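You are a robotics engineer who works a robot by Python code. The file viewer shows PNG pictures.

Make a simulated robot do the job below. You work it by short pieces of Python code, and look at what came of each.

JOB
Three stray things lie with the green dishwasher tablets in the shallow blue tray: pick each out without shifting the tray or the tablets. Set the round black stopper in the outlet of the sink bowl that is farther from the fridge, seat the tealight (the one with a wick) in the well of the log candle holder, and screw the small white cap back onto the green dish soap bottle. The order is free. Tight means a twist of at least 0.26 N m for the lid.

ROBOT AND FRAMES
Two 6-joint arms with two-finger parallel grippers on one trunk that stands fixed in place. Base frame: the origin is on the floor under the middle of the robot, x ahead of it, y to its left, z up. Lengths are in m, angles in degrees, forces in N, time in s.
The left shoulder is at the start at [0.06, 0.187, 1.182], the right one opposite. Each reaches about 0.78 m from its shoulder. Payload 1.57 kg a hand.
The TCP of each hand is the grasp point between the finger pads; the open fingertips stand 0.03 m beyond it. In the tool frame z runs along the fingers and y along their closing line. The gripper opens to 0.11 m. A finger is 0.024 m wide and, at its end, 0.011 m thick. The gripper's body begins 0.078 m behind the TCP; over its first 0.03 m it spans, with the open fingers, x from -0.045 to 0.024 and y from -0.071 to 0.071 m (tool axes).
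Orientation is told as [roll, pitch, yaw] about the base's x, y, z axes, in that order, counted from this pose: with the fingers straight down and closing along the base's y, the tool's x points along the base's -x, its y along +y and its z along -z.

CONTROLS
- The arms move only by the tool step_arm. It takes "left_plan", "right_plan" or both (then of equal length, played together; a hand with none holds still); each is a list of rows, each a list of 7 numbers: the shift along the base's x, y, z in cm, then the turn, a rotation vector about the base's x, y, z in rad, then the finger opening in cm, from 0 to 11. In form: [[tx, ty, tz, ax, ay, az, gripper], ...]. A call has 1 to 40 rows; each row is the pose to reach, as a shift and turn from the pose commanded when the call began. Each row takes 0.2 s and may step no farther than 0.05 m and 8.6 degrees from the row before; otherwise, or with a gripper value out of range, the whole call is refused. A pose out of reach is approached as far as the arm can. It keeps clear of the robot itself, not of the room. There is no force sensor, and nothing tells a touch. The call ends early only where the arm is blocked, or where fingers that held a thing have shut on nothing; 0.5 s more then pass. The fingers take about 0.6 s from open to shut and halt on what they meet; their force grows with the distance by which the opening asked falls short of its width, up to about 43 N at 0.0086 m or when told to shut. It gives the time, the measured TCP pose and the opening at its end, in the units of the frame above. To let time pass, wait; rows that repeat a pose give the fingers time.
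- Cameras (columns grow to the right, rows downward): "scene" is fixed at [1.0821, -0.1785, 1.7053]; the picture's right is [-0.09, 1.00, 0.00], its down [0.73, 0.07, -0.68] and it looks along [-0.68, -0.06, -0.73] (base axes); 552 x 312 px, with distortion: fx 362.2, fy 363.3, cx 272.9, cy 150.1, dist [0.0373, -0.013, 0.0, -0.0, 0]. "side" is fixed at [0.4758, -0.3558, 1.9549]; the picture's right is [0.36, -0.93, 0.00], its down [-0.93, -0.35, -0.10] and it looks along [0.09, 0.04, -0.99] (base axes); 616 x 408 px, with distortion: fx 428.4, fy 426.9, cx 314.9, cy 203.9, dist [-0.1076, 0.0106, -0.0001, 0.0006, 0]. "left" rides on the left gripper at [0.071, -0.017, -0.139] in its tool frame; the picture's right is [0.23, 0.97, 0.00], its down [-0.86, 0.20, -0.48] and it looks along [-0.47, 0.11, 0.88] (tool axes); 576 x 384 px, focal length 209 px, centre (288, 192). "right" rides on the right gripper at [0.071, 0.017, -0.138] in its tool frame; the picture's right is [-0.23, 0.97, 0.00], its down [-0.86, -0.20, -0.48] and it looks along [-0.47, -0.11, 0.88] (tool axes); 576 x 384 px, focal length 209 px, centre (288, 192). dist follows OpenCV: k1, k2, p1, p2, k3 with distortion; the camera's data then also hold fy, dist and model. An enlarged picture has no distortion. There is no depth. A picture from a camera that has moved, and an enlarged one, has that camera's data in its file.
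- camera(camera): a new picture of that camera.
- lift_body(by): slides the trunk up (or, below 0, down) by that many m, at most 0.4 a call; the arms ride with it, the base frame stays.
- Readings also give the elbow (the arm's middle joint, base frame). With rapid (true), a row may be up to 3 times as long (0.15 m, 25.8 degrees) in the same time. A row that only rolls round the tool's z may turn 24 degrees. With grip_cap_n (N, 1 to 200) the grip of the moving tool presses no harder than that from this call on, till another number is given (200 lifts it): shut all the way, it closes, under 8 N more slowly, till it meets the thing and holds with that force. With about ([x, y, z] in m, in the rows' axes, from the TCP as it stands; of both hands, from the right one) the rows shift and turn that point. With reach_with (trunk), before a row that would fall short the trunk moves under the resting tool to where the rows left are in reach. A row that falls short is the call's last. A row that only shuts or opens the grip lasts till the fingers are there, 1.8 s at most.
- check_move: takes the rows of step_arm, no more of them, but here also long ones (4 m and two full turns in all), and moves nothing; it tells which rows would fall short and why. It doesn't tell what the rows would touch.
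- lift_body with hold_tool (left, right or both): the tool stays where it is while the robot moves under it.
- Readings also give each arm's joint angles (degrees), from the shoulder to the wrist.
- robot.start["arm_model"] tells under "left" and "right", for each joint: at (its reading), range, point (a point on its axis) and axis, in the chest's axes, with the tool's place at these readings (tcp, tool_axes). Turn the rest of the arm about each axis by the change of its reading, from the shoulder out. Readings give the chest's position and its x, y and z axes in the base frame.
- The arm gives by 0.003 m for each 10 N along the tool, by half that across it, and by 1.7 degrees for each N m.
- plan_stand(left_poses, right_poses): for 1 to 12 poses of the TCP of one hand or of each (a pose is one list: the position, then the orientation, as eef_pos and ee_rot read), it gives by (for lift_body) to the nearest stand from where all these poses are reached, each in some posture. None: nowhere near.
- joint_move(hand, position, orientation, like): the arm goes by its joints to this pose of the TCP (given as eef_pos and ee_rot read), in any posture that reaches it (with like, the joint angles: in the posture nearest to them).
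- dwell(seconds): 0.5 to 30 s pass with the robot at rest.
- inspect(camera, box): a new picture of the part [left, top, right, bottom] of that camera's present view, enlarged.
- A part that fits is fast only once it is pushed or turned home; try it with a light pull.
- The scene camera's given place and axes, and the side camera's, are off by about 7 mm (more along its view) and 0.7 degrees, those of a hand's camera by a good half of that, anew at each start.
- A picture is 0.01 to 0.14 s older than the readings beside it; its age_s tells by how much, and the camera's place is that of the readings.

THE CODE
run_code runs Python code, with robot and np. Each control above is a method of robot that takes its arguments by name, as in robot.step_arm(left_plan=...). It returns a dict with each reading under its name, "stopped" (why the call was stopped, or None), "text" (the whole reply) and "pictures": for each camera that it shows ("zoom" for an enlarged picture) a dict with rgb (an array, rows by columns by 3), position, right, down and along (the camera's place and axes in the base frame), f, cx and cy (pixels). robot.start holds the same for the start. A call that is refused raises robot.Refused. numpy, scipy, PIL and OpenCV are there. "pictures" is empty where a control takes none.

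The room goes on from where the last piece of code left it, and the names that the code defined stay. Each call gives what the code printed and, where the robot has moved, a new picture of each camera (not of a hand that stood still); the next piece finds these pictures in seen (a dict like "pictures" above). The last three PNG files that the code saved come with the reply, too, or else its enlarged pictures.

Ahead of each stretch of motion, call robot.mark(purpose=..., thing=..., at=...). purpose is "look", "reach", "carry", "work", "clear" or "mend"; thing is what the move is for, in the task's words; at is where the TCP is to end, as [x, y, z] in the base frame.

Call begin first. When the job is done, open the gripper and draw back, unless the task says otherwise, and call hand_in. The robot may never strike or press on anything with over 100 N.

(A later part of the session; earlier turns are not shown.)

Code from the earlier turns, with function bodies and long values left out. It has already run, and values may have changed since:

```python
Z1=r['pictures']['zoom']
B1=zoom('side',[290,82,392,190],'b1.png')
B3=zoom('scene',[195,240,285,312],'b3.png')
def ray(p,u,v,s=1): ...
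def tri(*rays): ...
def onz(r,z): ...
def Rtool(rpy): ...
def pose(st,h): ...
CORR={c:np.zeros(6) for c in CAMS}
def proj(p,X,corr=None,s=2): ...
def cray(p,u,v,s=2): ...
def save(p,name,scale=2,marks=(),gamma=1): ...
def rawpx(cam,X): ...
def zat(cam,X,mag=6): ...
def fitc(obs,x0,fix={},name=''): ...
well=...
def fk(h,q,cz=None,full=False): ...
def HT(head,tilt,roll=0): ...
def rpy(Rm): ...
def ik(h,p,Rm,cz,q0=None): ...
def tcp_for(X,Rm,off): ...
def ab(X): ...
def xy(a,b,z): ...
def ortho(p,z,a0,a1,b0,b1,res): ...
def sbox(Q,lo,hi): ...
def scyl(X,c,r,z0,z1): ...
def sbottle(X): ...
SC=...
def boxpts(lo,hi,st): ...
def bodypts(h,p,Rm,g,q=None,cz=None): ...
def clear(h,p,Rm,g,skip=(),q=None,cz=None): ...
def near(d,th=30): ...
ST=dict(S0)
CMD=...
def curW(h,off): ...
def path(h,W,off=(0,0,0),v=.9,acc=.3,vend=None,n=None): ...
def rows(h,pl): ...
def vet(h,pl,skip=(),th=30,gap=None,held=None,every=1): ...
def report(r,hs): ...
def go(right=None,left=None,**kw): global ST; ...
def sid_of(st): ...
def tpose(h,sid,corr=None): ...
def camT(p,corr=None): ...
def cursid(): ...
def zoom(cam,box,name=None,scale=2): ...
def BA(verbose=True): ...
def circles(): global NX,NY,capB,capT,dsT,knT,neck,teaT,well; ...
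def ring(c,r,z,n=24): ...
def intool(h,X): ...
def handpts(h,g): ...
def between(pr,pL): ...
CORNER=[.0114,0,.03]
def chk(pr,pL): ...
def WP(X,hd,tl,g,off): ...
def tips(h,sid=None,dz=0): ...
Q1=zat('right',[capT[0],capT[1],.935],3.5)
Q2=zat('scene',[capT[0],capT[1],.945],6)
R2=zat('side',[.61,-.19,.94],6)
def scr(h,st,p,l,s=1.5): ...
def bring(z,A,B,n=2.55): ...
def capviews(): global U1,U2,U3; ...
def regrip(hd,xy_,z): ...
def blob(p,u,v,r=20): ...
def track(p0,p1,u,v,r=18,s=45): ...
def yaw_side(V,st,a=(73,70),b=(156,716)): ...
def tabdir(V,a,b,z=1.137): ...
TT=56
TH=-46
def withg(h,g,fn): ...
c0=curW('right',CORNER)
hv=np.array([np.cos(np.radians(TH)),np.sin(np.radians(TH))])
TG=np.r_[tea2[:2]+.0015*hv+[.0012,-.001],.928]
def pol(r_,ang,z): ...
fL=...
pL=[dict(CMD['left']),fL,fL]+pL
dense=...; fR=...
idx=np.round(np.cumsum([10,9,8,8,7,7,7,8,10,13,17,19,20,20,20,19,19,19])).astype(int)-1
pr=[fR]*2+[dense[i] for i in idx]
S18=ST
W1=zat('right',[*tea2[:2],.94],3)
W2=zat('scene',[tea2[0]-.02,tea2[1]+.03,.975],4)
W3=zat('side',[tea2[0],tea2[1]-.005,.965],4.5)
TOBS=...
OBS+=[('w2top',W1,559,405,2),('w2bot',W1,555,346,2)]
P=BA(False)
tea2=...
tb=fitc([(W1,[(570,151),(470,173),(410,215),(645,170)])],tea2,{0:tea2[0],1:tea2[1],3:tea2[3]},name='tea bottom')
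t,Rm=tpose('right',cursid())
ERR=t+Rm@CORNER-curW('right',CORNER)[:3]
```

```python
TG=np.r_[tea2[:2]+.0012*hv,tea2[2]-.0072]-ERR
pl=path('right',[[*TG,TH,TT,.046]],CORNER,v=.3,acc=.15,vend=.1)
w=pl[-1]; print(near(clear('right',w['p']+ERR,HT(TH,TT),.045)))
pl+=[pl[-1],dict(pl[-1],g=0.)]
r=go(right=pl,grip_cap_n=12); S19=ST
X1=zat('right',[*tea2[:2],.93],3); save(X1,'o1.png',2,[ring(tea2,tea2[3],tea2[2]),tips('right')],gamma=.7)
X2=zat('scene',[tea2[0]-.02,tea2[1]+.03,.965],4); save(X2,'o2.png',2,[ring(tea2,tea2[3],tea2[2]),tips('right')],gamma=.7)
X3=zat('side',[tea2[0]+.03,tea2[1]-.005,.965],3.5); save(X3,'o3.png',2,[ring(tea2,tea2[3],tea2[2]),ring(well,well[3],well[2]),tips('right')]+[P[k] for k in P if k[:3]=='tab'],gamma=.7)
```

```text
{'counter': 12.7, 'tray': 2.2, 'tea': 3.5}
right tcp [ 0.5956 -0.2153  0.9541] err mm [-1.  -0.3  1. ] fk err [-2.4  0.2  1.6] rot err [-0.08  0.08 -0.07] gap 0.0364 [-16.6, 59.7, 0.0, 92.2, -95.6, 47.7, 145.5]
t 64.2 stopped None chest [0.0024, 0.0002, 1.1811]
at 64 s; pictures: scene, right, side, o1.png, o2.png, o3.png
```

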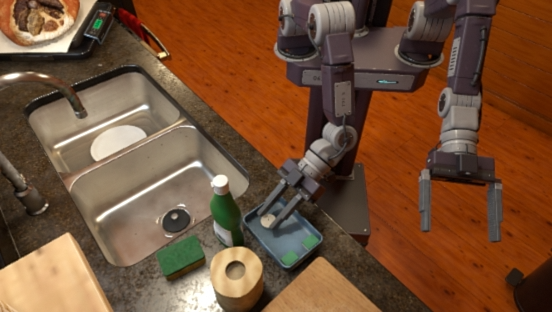

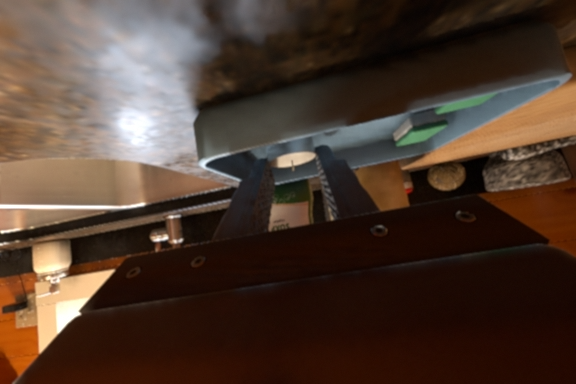

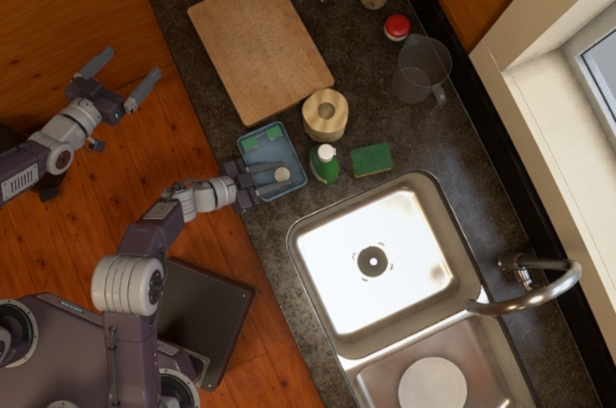

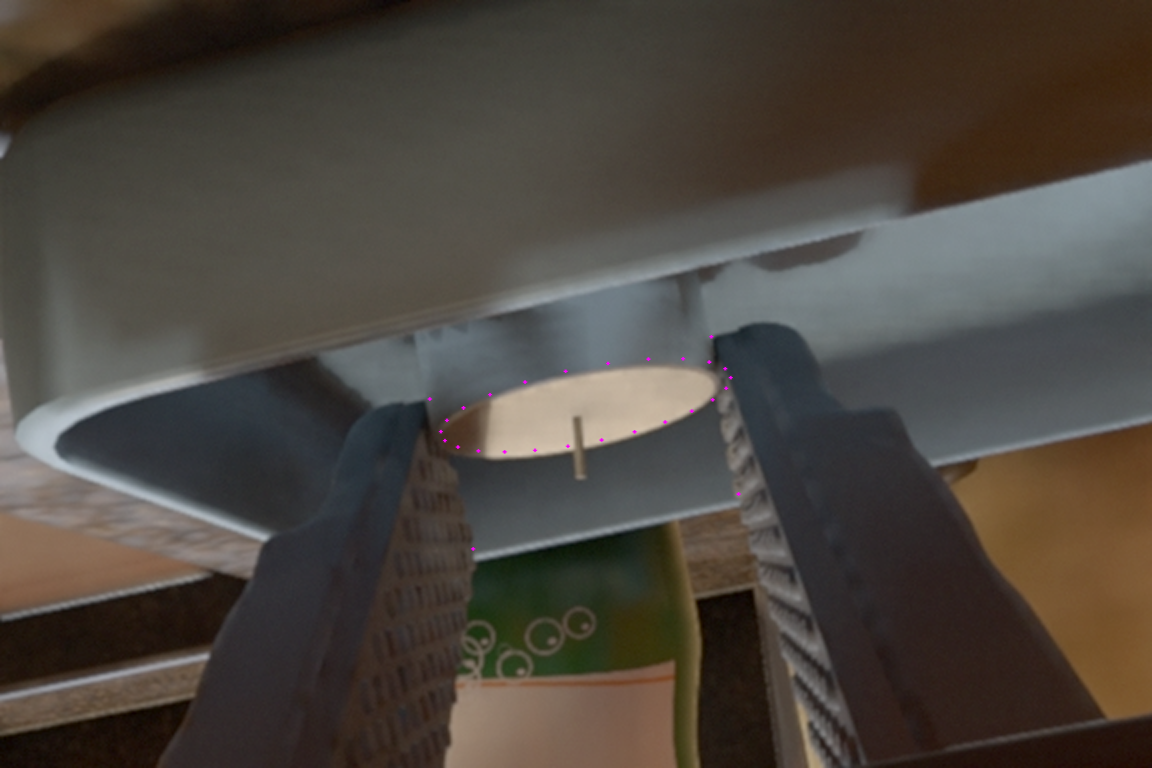

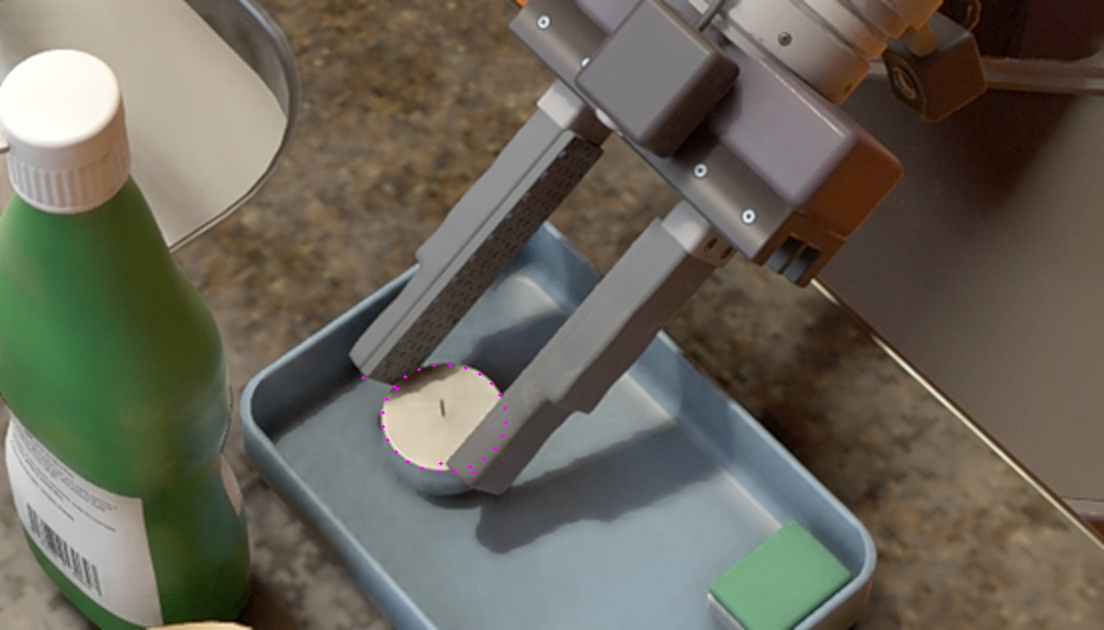

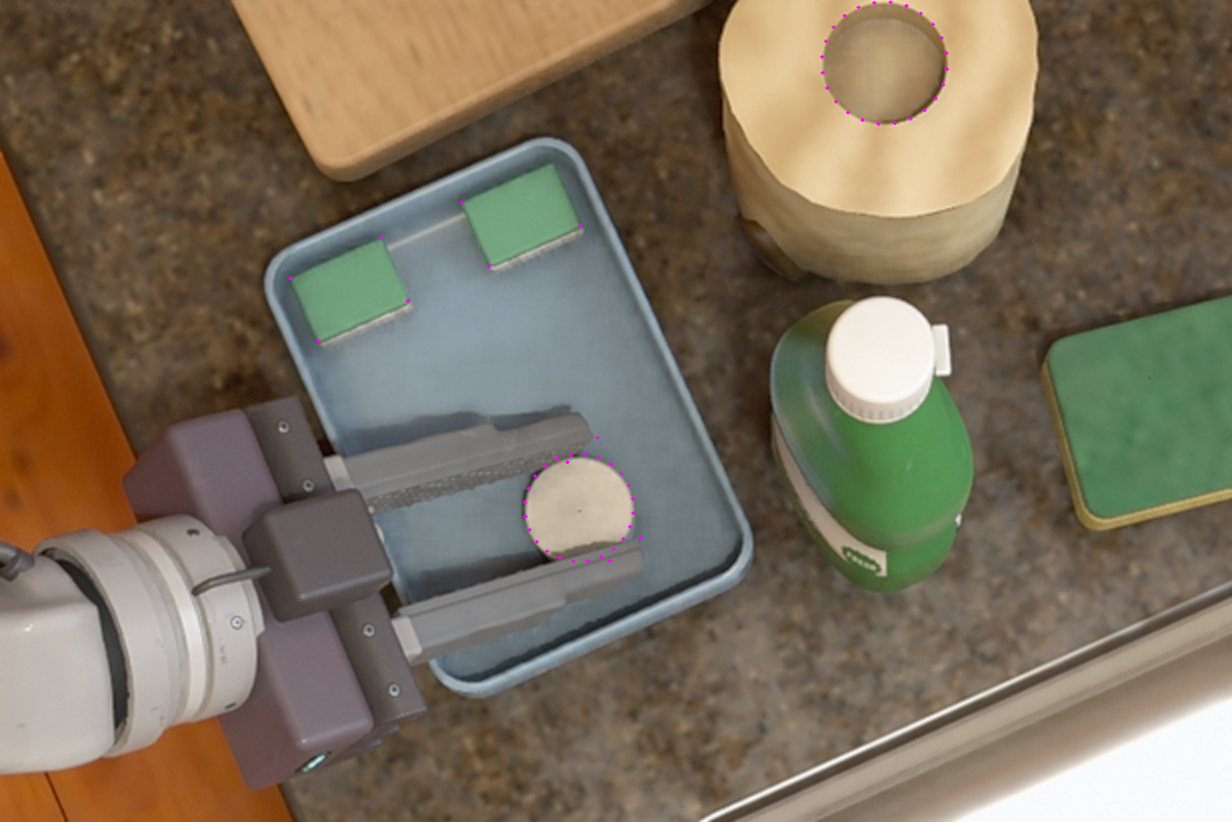

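```python
TOBS+=scr('right',S19,X3,{2:(283,427),1:(308,485),-1:(369,630),-2:(394,690)})+scr('right',S19,X2,{-2:(544,22),1:(700,171),2:(749,216)})
OBS+=[('w2top',X1,581,478,3),('w2bot',X1,578,416,3)]
P=BA(False)
t,Rm=tpose('right',cursid()); print('corner',t+Rm@CORNER,'err',t+Rm@CORNER-curW('right',CORNER)[:3])
TEAB=(np.r_[tea2[:2],tb[2]]-t)@Rm; HTe=(np.r_[ring(tea2,.0189,tb[2]),ring(tea2,.0189,tea2[2])]-t)@Rm; print(TEAB)
SC.pop('tea')
c0=curW('right',TEAB); WH=-36
WXY=well[:2]+[.0012,-.0008]
pr=path('right',[[c0[0],c0[1],c0[2]+.04,TH,TT,0],[.642,-.197,1.01,-41,TT,0],[.70,-.205,1.04,-37,TT,0],[.752,-.258,1.037,WH,TT,0],[*WXY,1.019,WH,TT,0]],TEAB,v=.6,acc=.15,vend=.1)
vet('right',pr,th=40,gap=.037,held=HTe); between(pr,[CMD['left']])
```

```text
corner [ 0.6084 -0.2279  0.9275] err [-0.0011  0.0005  0.0006]
[0.0195 0.0008 0.0333]
0 [ 0.597 -0.215  0.957] -46 56 0.0 [-16.  60.  92. -95.  48. 145.]  {'counter': 15.9, 'tray': 5.4} {'counter': 7.8, 'tray': 3.8}
1 [ 0.597 -0.215  0.967] -46 56 0.0 [-16.  58.  92. -94.  48. 143.]  {'counter': 26.4, 'tray': 8.9} {'counter': 18.3, 'tray': 14.3}
2 [ 0.597 -0.215  0.985] -46 56 0.0 [-16.  55.  93. -93.  47. 141.]  {'tray': 17.4} {'counter': 35.8, 'tray': 20.4}
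3 [ 0.6   -0.21   1.008] -45 56 0.0 [-17.  52.  93. -90.  47. 137.]  {} {'tray': 32.5}
4 [ 0.613 -0.195  1.028] -43 56 0.0 [-18.  50.  90. -87.  46. 130.]  {} {}
5 [ 0.632 -0.187  1.048] -41 56 0.0 [-18.  50.  86. -84.  45. 123.]  {} {}
6 [ 0.656 -0.189  1.064] -39 56 0.0 [-16.  51.  80. -80.  43. 115.]  {} {}
7 [ 0.682 -0.195  1.074] -37 56 0.0 [-14.  53.  71. -76.  42. 106.]  {} {}
8 [ 0.706 -0.21   1.074] -36 56 0.0 [-11.  58.  62. -71.  40.  98.]  {} {'log': 31.6}
9 [ 0.722 -0.23   1.073] -36 56 0.0 [ -9.  61.  56. -68.  39.  92.]  {'bottle': 37.6, 'log': 38.8} {'log': 30.7}
10 [ 0.735 -0.246  1.072] -36 56 0.0 [ -7.  64.  49. -64.  39.  86.]  {'bottle': 34.0, 'log': 37.5, 'capon': 32.2} {'log': 29.4}
11 [ 0.746 -0.257  1.067] -36 56 0.0 [ -5.  68.  42. -60.  39.  80.]  {'bottle': 33.5, 'log': 32.7, 'capon': 24.6} {'log': 24.6}
12 [ 0.753 -0.263  1.06 ] -36 56 0.0 [ -5.  72.  36. -58.  40.  76.]  {'bottle': 26.2, 'log': 25.4, 'capon': 22.3} {'log': 17.3}
13 [ 0.757 -0.266  1.055] -36 56 0.0 [ -4.  74.  32. -56.  40.  74.]  {'bottle': 21.4, 'log': 20.7, 'capon': 21.8} {'log': 12.6}
14 [ 0.758 -0.267  1.054] -36 56 0.0 [ -4.  75.  30. -55.  41.  72.]  {'bottle': 19.8, 'log': 19.1, 'capon': 21.6} {'log': 11.0}
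every row is in reach
between arms [133, 133, 135, 132, 120, 116, 120, 123, 130, 147, 161, 170, 175, 178, 178]
at 64 s; pictures: scene, side
```

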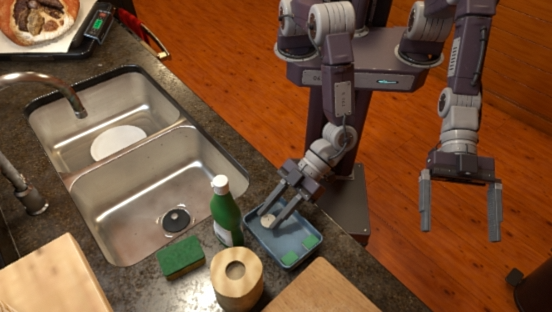

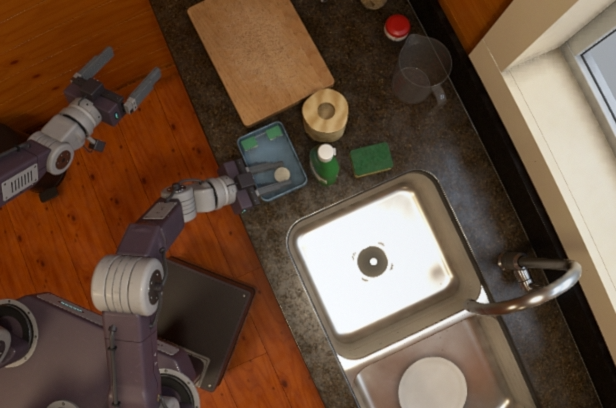

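```python
robot.mark(purpose='carry',thing='tealight',at=[float(x) for x in tcp_for([*WXY,1.0],HT(WH,TT),TEAB)])
r=go(right=pr); S20=ST
def wellviews():
    t,Rm=tpose('right',cursid()); X=HTe@Rm.T+t
    a=zat('right',well[:3]+[0,0,.01],3); save(a,'o1.png',2,[ring(well,well[3],well[2]),X],gamma=.8)
    b=zat('scene',well[:3]+[0,0,.015],7); save(b,'o2.png',2,[ring(well,well[3],well[2])],gamma=.9)
    c=zat('side',well[:3]+[-.04,.03,.04],4.5); save(c,'o3.png',2,[ring(well,well[3],well[2])],gamma=.9)
    return a,b,c
Y20=wellviews()
```

```text
right tcp [ 0.7571 -0.2673  1.0558] err mm [-0.8  0.2  2. ] fk err [-2.9  0.8  3.3] rot err [-0.09  0.07  0.13] gap 0.0364 [-4.2, 72.6, 0.0, 34.6, -57.2, 39.5, 75.2]
t 68.2 stopped None chest [0.0032, -0.0003, 1.1811]
at 68 s; pictures: scene, right, side, o1.png, o2.png, o3.png
```

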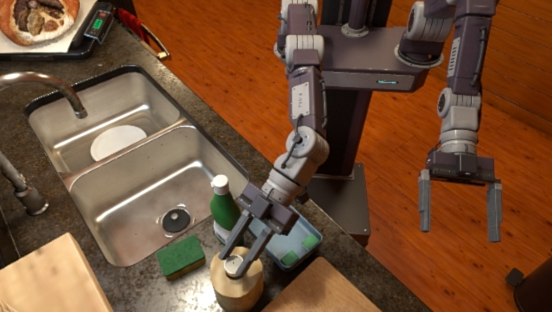

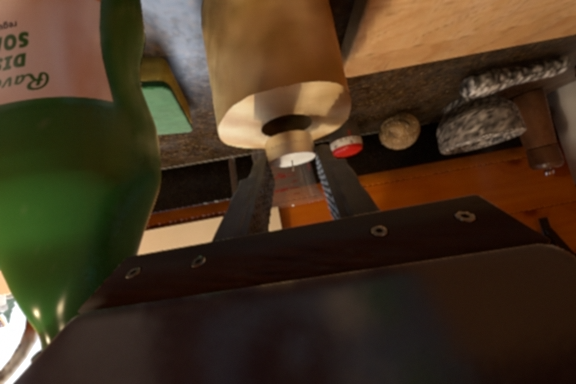

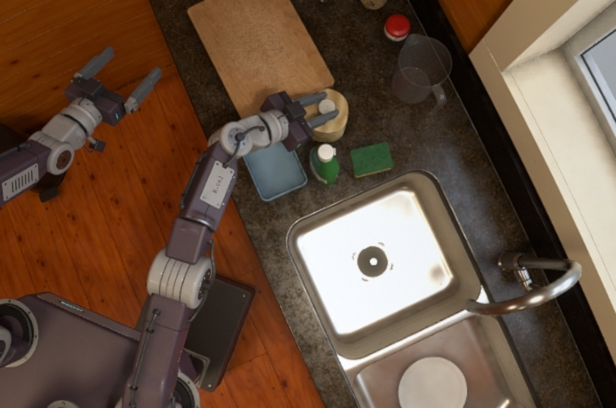

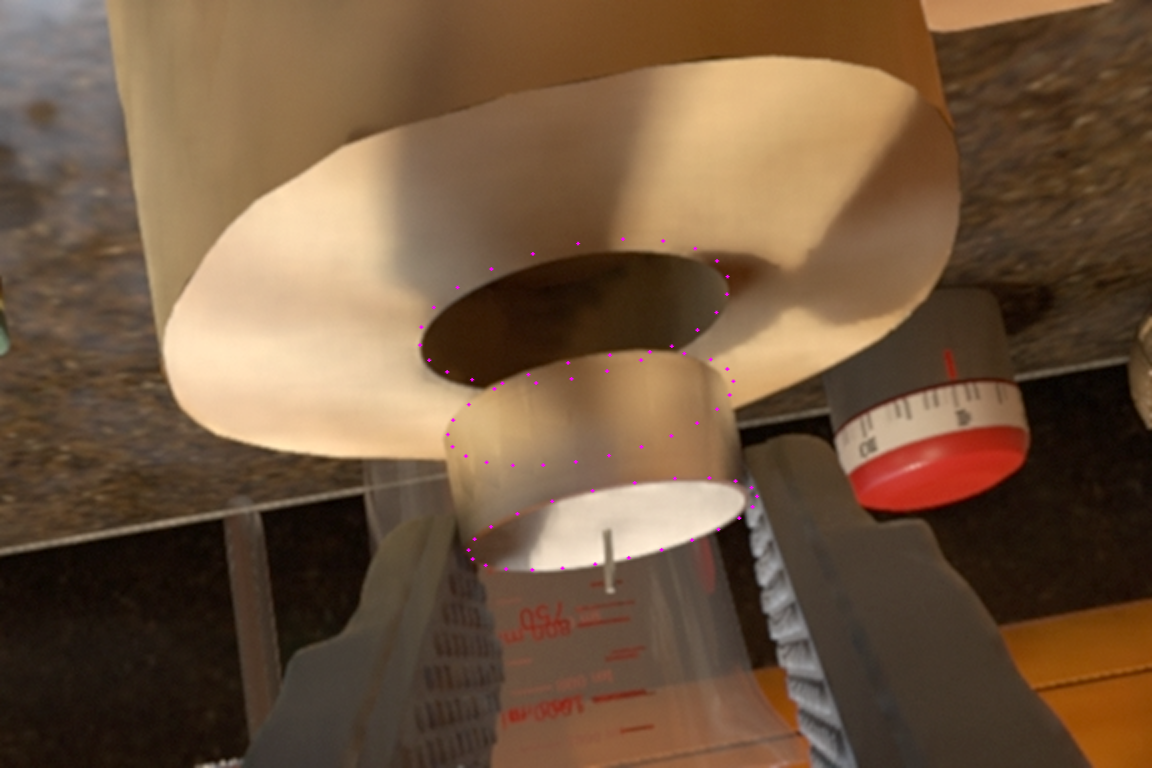

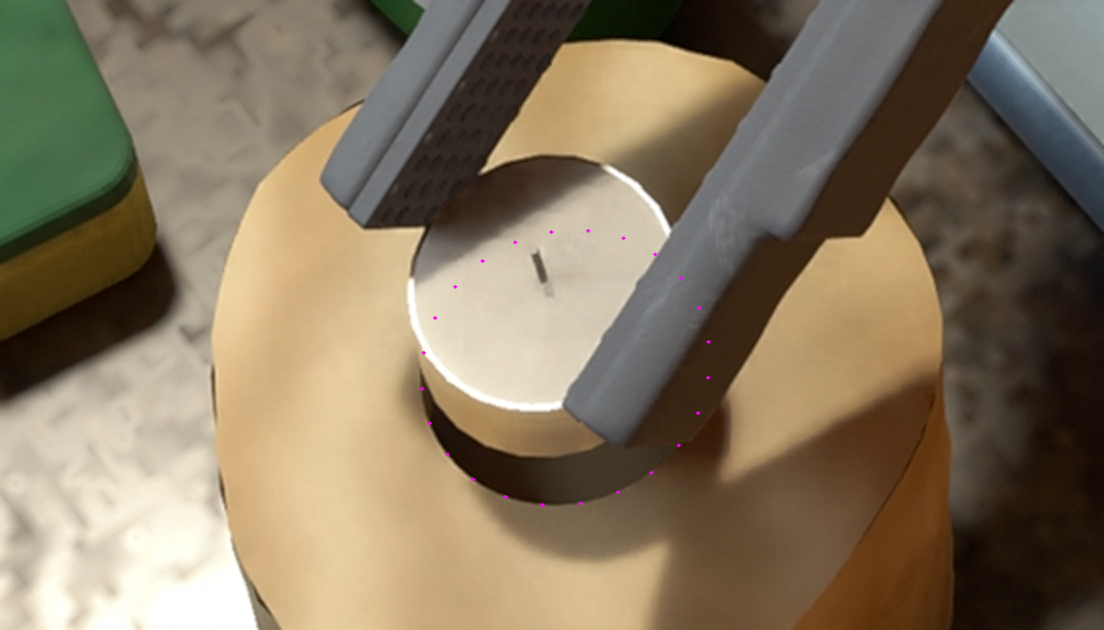

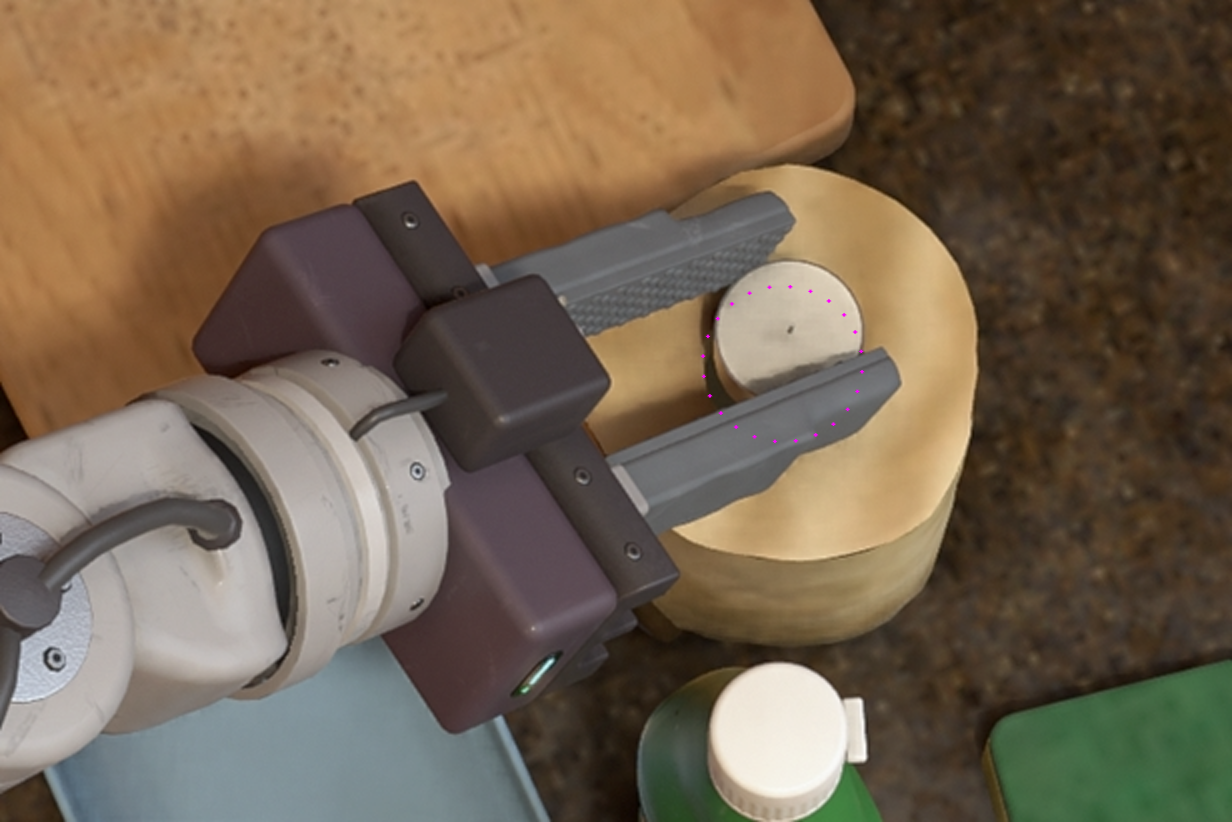

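```python
a,b,c=Y20
TOBS+=scr('right',S20,c,{2:(410,221),-1:(582,476),-2:(633,551)})
wl=[(420,348),(729,290),(630,251),(520,268),(455,300),(700,262),(470,385),(700,335)]
wc=fitc([(a,wl)],well,{2:well[2]},name='well in hand cam'); uv=proj(a,wc[:3])
OBS+=[('well',a,uv[0],uv[1],2)]
P=BA(False); circles(); print(CORR[('right',cursid())])
w2=fitc([(B3,[(515,179),(421,270),(602,258),(508,352),(448,207),(575,325)]),(B1,[(503,157),(436,223),(571,223),(503,289)]),(a,wl),(b,[(420,385),(550,505),(460,472),(650,473)])],well,name='w2')
t3=fitc([(b,[(550,155),(407,295),(535,411),(445,378),(430,222),(645,189)]),(c,[(790,260),(714,335),(863,333),(738,280),(842,282)]),(a,[(467,553),(747,497),(680,481),(535,573)])],[*well[:2],1.035,.019],name='tea top')
t4=fitc([(b,[(545,457),(460,424)]),(a,[(640,349),(520,375),(470,400),(705,360)])],t3,{0:t3[0],1:t3[1],3:t3[3]},name='tea bottom')
print(t3-w2,tips('right')[:2,2]-w2[2])
```

```text
well in hand cam [ 0.7725 -0.2776  1.0082  0.0206] rms mm 0.21
capT [ 0.6285 -0.1567  0.9461  0.015 ] rms mm 0.21
capB [ 0.6287 -0.1566  0.92    0.0154] rms mm 0.19
teaT [ 0.6632 -0.1898  0.9351  0.0188] rms mm 0.17
knT [ 0.6061 -0.2146  0.9459  0.01  ] rms mm 0.15
dsT [ 0.6059 -0.2146  0.9237  0.0419] rms mm 0.2
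neck [ 0.6531 -0.3156  1.1193  0.0123] rms mm 0.13
well [ 0.7705 -0.2759  1.0085  0.0205] rms mm 0.12
[-0.0002  0.0001 -0.0004  0.0002 -0.0002  0.0003]
w2 [ 0.7707 -0.2761  1.0088  0.0204] rms mm 0.23
tea top [ 0.7705 -0.2769  1.0363  0.0186] rms mm 0.45
tea bottom [ 0.7705 -0.2769  1.0201  0.0186] rms mm 0.27
[-0.0001 -0.0009  0.0275 -0.0018] [0.0203 0.0204]
at 68 s; pictures: none, as the robot has not moved
```

```python
t3f=fitc([(b,[(550,155),(407,295),(535,411),(445,378),(430,222),(645,189)]),(c,[(790,260),(714,335),(863,333),(738,280),(842,282)])],[*well[:2],1.035,.019],name='tea top fixed cams')
d=((t3-w2)[:2]+(t3f-well)[:2])/2; print(d); assert np.linalg.norm(d)<.002
WXY=WXY-d
pl=path('right',[[*WXY,1.012,WH,TT,0],[*WXY,1.0002,WH,TT,0]],TEAB,v=.12,acc=.08,vend=.03)
r=go(right=pl); S21=ST
Y21=wellviews()
```

```text
tea top fixed cams [ 0.7702 -0.2769  1.0345  0.0188] rms mm 0.16
[-0.0002 -0.0009]
right tcp [ 0.7575 -0.2637  1.0367] err mm [-0.6  2.9  1.7] fk err [-2.9  1.9  2.5] rot err [0.01 0.11 0.12] gap 0.0364 [-4.4, 75.0, 0.0, 33.9, -58.9, 38.8, 77.6]
t 69.6 stopped None chest [0.0032, -0.0003, 1.1811]
at 70 s; pictures: scene, right, side, o1.png, o2.png, o3.png
```

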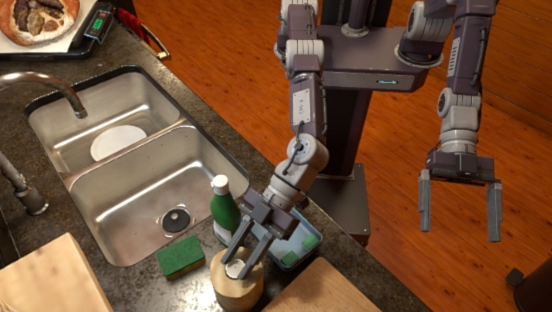

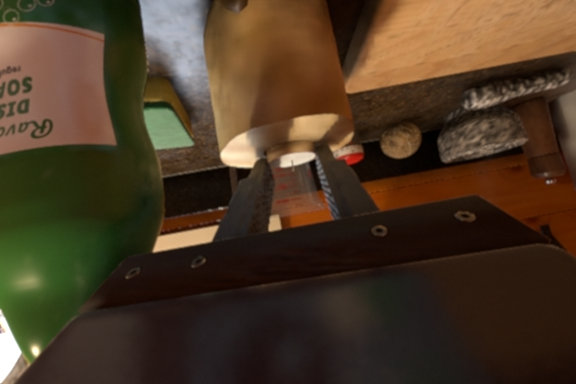

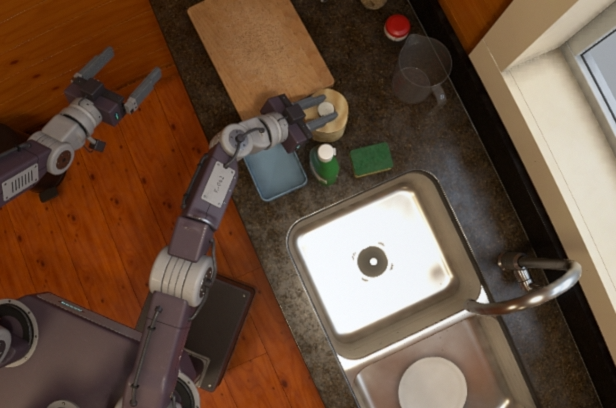

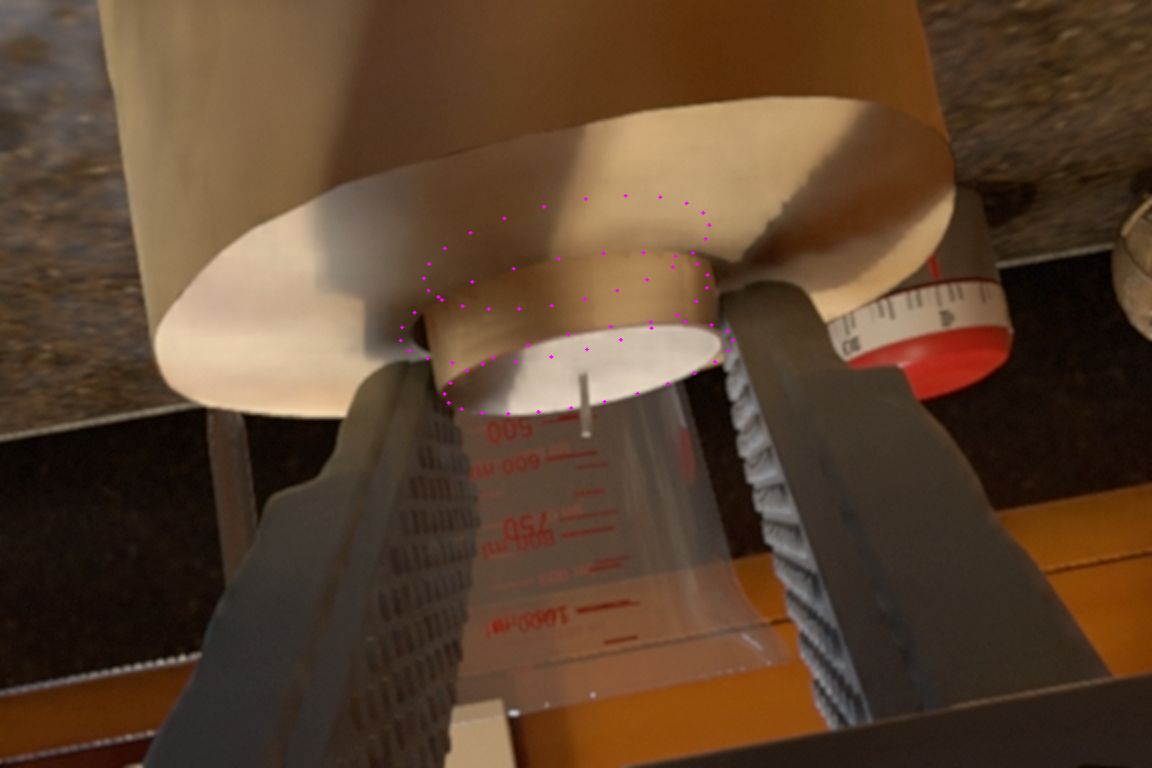

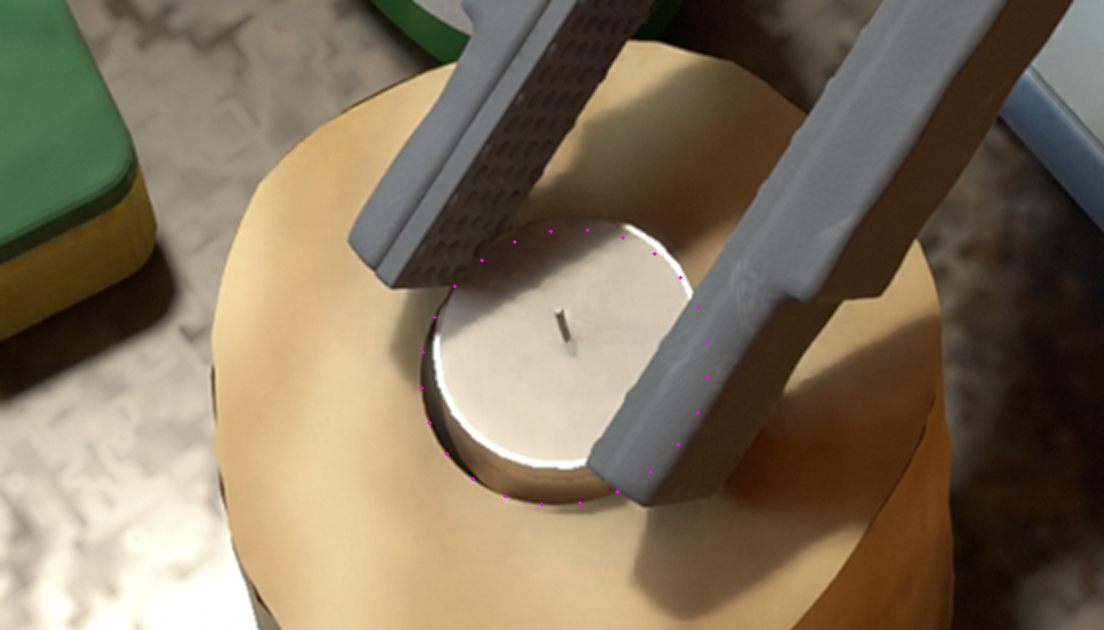

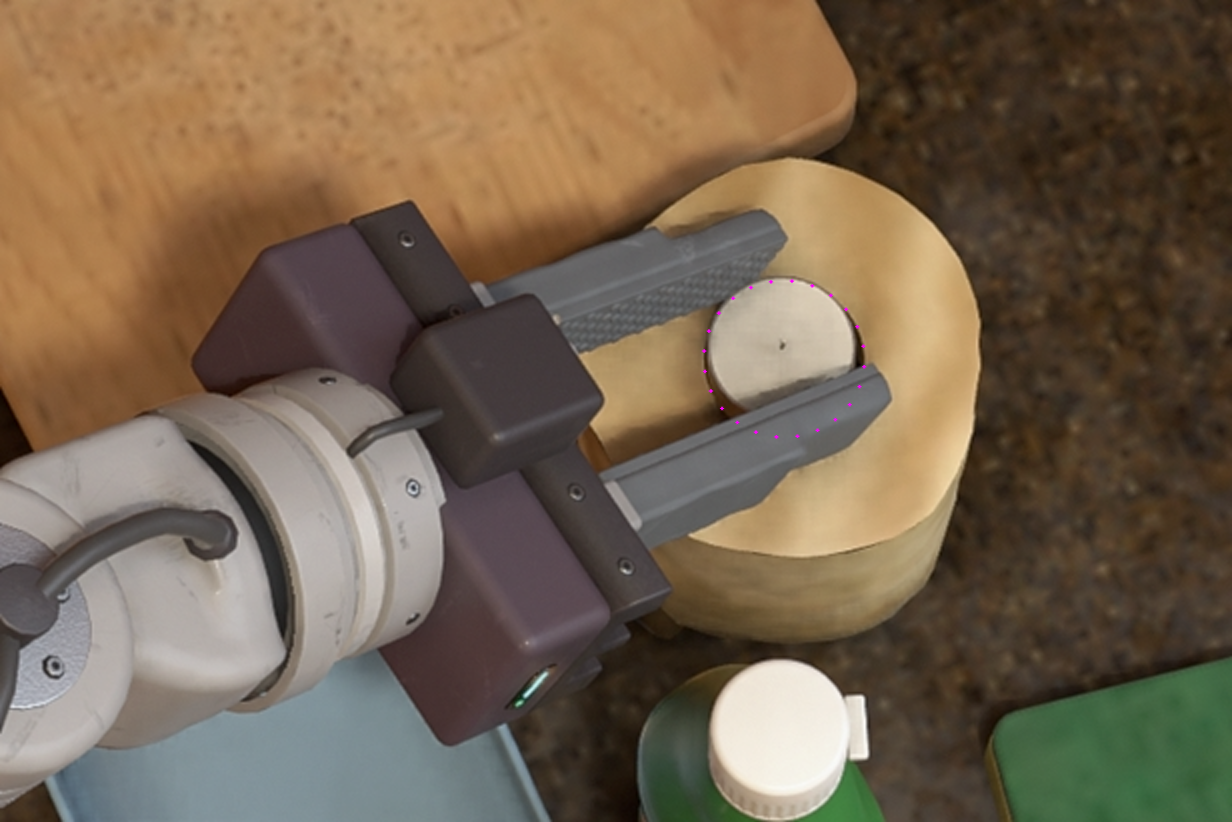

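```python
w=CMD['right']
robot.mark(purpose='clear',thing='tealight',at=[float(x) for x in w['p']])
r=go(right=[dict(w,g=.05)]); S22=ST
Y22=wellviews()
c0=curW('right',CORNER); zr=HT(WH,TT)[:,2]
pr=path('right',[[*(c0[:3]-.03*zr+[0,0,.012]),WH,TT,.05],[.68,-.195,1.10,-33,53,.06],[.60,-.17,1.16,-15,42,.08]],CORNER,acc=.2,vend=.3)
vet('right',pr,th=50); between(pr,[CMD['left']])
```

```text
right tcp [ 0.7577 -0.2638  1.0363] err mm [-0.4  2.8  1.3] fk err [-2.5  0.9  2.7] rot err [-0.03  0.15  0.13] gap 0.0501 [-4.3, 75.2, 0.0, 33.4, -58.5, 38.9, 77.1]
t 70.2 stopped None chest [0.0032, -0.0003, 1.1811]
0 [ 0.756 -0.265  1.038] -36 56 0.05 [ -4.  75.  33. -58.  39.  77.]  {'bottle': 16.9, 'log': 3.7, 'capon': 23.3} 
1 [ 0.749 -0.261  1.048] -36 56 0.05 [ -5.  71.  40. -61.  38.  81.]  {'bottle': 21.6, 'log': 13.8, 'capon': 22.4} 
2 [ 0.738 -0.252  1.064] -36 56 0.05 [ -6.  65.  48. -64.  38.  86.]  {'bottle': 23.9, 'log': 29.2, 'capon': 26.7} 
3 [ 0.72  -0.235  1.082] -36 56 0.051 [ -8.  59.  57. -67.  38.  90.]  {'bottle': 28.9, 'log': 46.9, 'capon': 41.8} 
4 [ 0.698 -0.211  1.101] -35 55 0.054 [-11.  52.  66. -68.  39.  93.]  {'bottle': 40.6, 'capon': 47.8} 
5 [ 0.671 -0.188  1.123] -33 53 0.059 [-13.  45.  74. -66.  40.  93.]  {} 
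6 [ 0.641 -0.176  1.148] -30 51 0.065 [-14.  36.  83. -62.  37.  87.]  {} 
7 [ 0.616 -0.169  1.168] -24 47 0.072 [-13.  28.  89. -52.  34.  73.]  {} 
8 [ 0.6   -0.167  1.181] -19 44 0.076 [-11.  24.  91. -41.  32.  59.]  {} 
9 [ 0.592 -0.167  1.188] -16 43 0.079 [-10.  21.  92. -34.  32.  50.]  {} 
10 [ 0.589 -0.167  1.19 ] -15 42 0.08 [-10.  21.  92. -32.  32.  46.]  {} 
every row is in reach
between arms [174, 171, 165, 157, 148, 134, 147, 166, 178, 186, 187]
at 70 s; pictures: scene, right, side, o1.png, o2.png, o3.png
```

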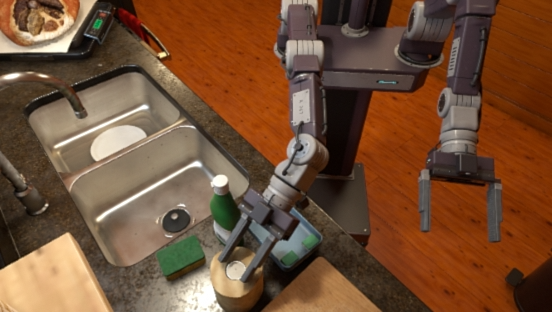

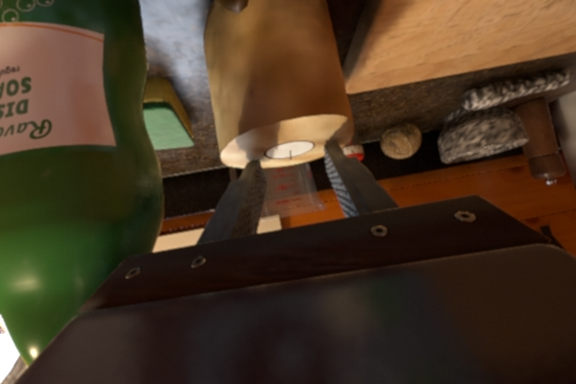

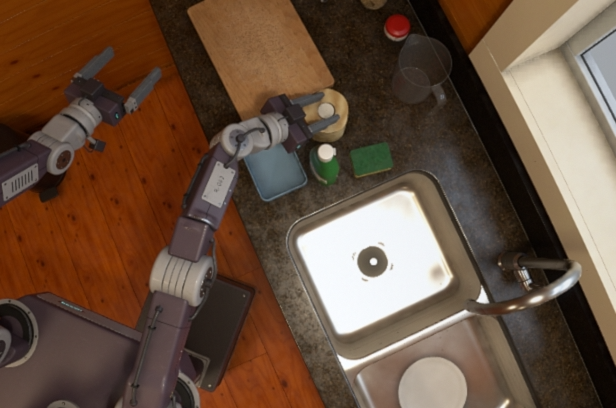

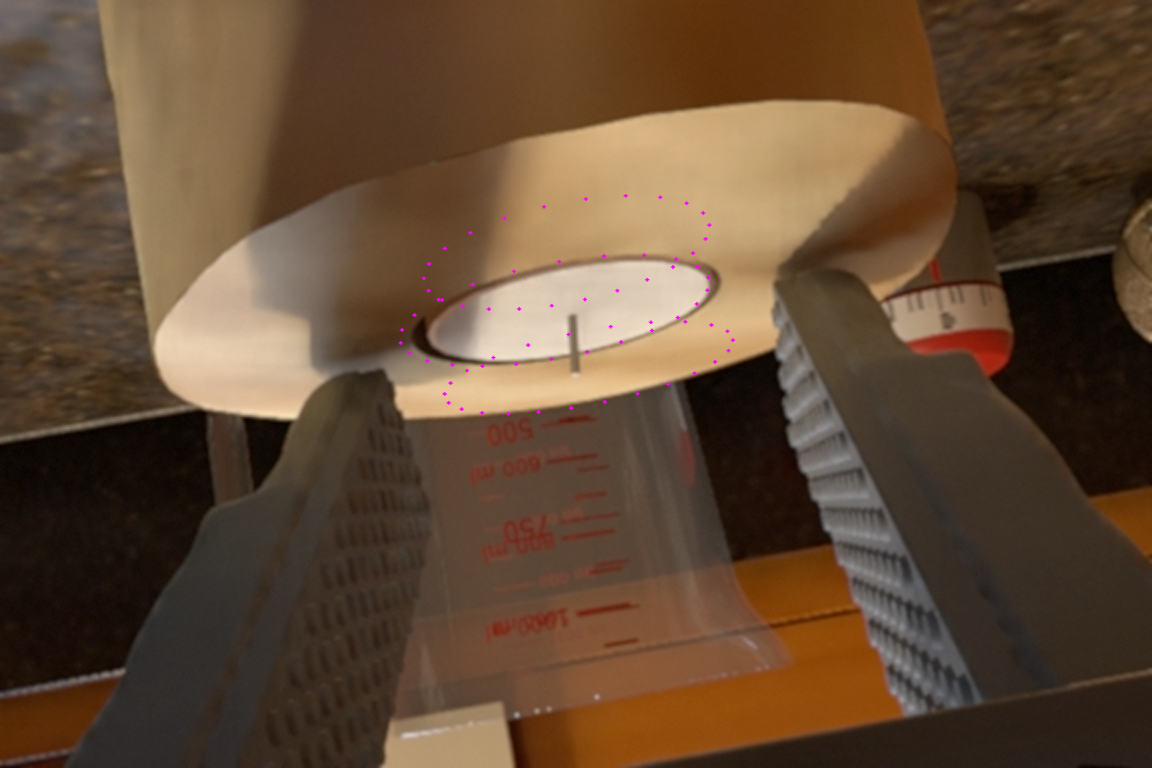

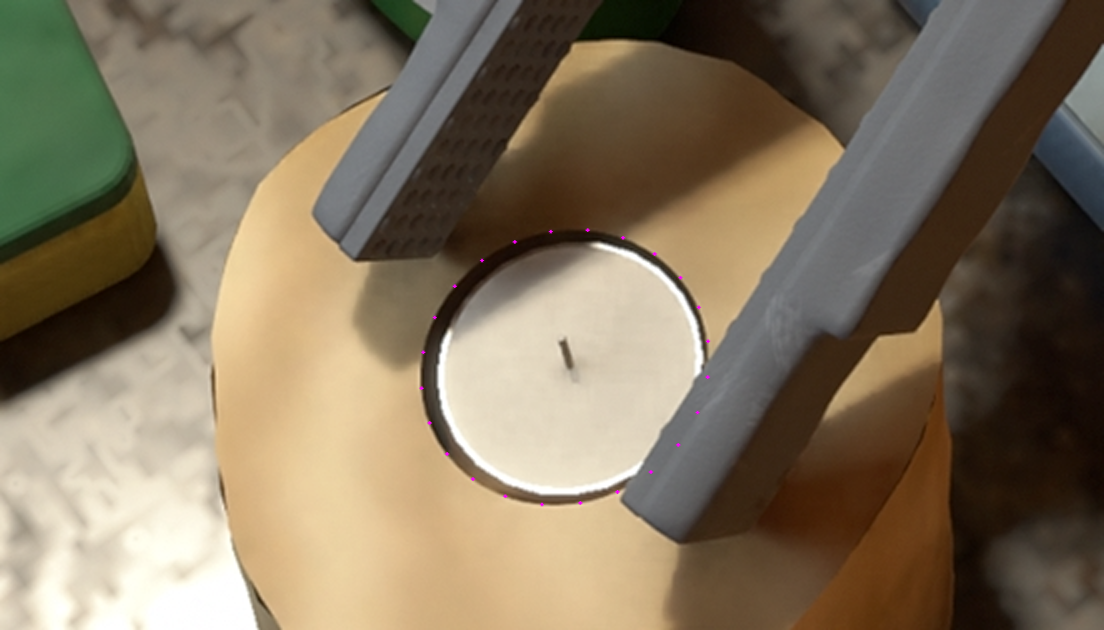

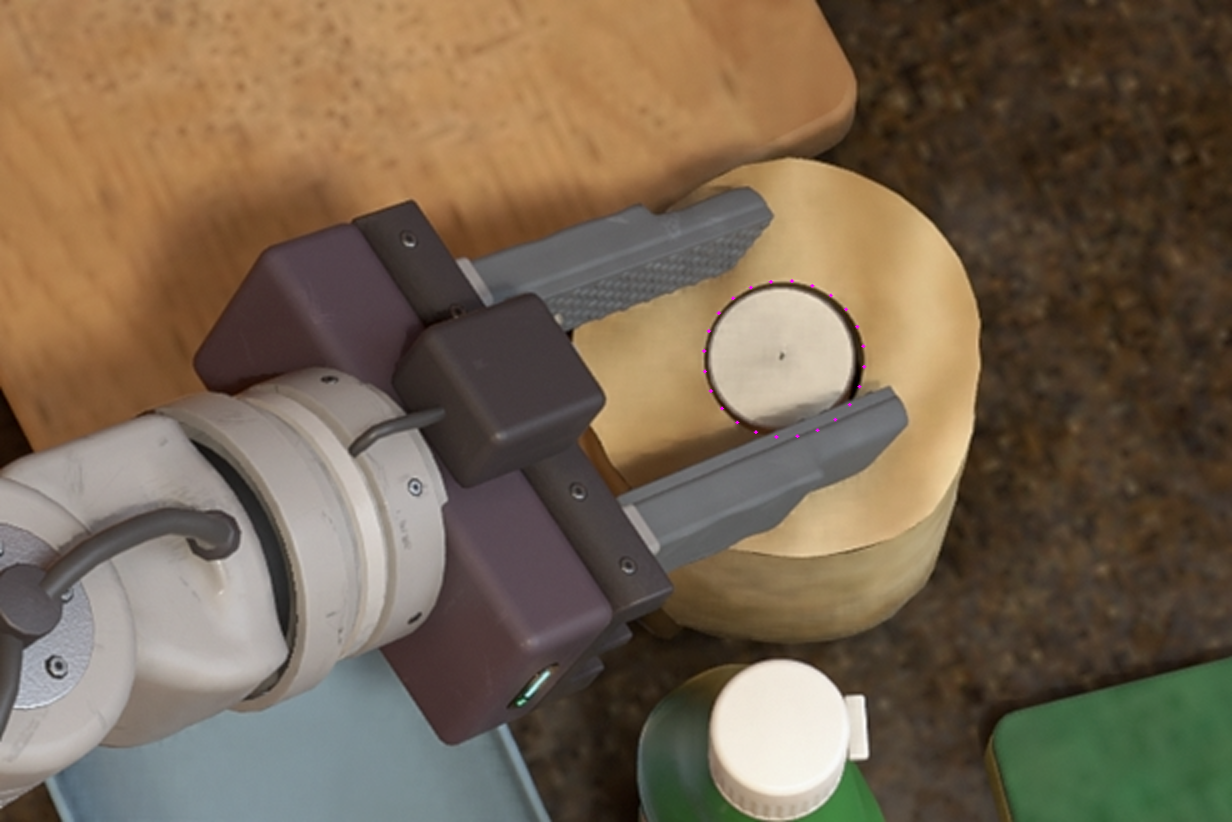

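```python
pr=path('right',[[*(c0[:3]-.03*zr+[0,0,.012]),WH,TT,.05],[.68,-.195,1.10,-33,53,.06],[.57,-.15,1.18,-13,36,.11]],CORNER,acc=.2,vend=.3)
print([min(clear('right',w['p'],HT(w['hd'],w['tl']),w['g']).items(),key=lambda kv:kv[1]) for w in pr])
robot.mark(purpose='clear',thing='tealight',at=[float(x) for x in pr[-1]['p']])
r=go(right=pr)
Z3=zoom('side',[220,80,400,215]); save(Z3,'z1.png',2,[P[k] for k in P if k[:3]=='tab'])
Z4=zoom('scene',[190,170,340,312]); save(Z4,'z2.png',2,[P[k] for k in P if k[:3]=='tab'],gamma=.8)
Z5=zoom('side',[325,230,425,295],'z3.png')
for nm,(u,v) in dict(trayA=(432,264),trayC=(345,730),trayD=(592,622),trayB=(184,366),tab1=(448,335),tab2=(226,434),sponge=(1105,530),log=(720,62)).items():
    x,y,m=track(Z1,Z3,u,v); print(nm,round(x-u,1),round(y-v,1),round(m,2))
```

```text
[('log', 4.3), ('log', 15.9), ('bottle', 24.5), ('bottle', 33.0), ('bottle', 47.1), ('capon', 62.1), ('capon', 76.4), ('capon', 93.6), ('capon', 106.7), ('capon', 114.1), ('capon', 116.5)]
right tcp [ 0.5597 -0.149   1.2125] err mm [-2.1 -0.9  1.5] fk err [-3.3 -0.9  1. ] rot err [-0.08  0.02  0.14] gap 0.1074 [-11.2, 16.9, 0.0, 89.0, -21.1, 42.5, 35.7]
t 73.3 stopped None chest [0.0022, -0.0001, 1.1811]
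trayA 0.5 0.0 0.99
trayC 0.9 0.3 0.99
trayD 0.8 0.5 0.99
trayB 1.2 0.4 0.99
tab1 0.5 0.4 0.96
tab2 0.7 0.3 0.97
sponge 0.0 0.0 1.0
log 0.1 0.0 1.0
at 73 s; pictures: scene, right, side, z1.png, z2.png, z3.png
```

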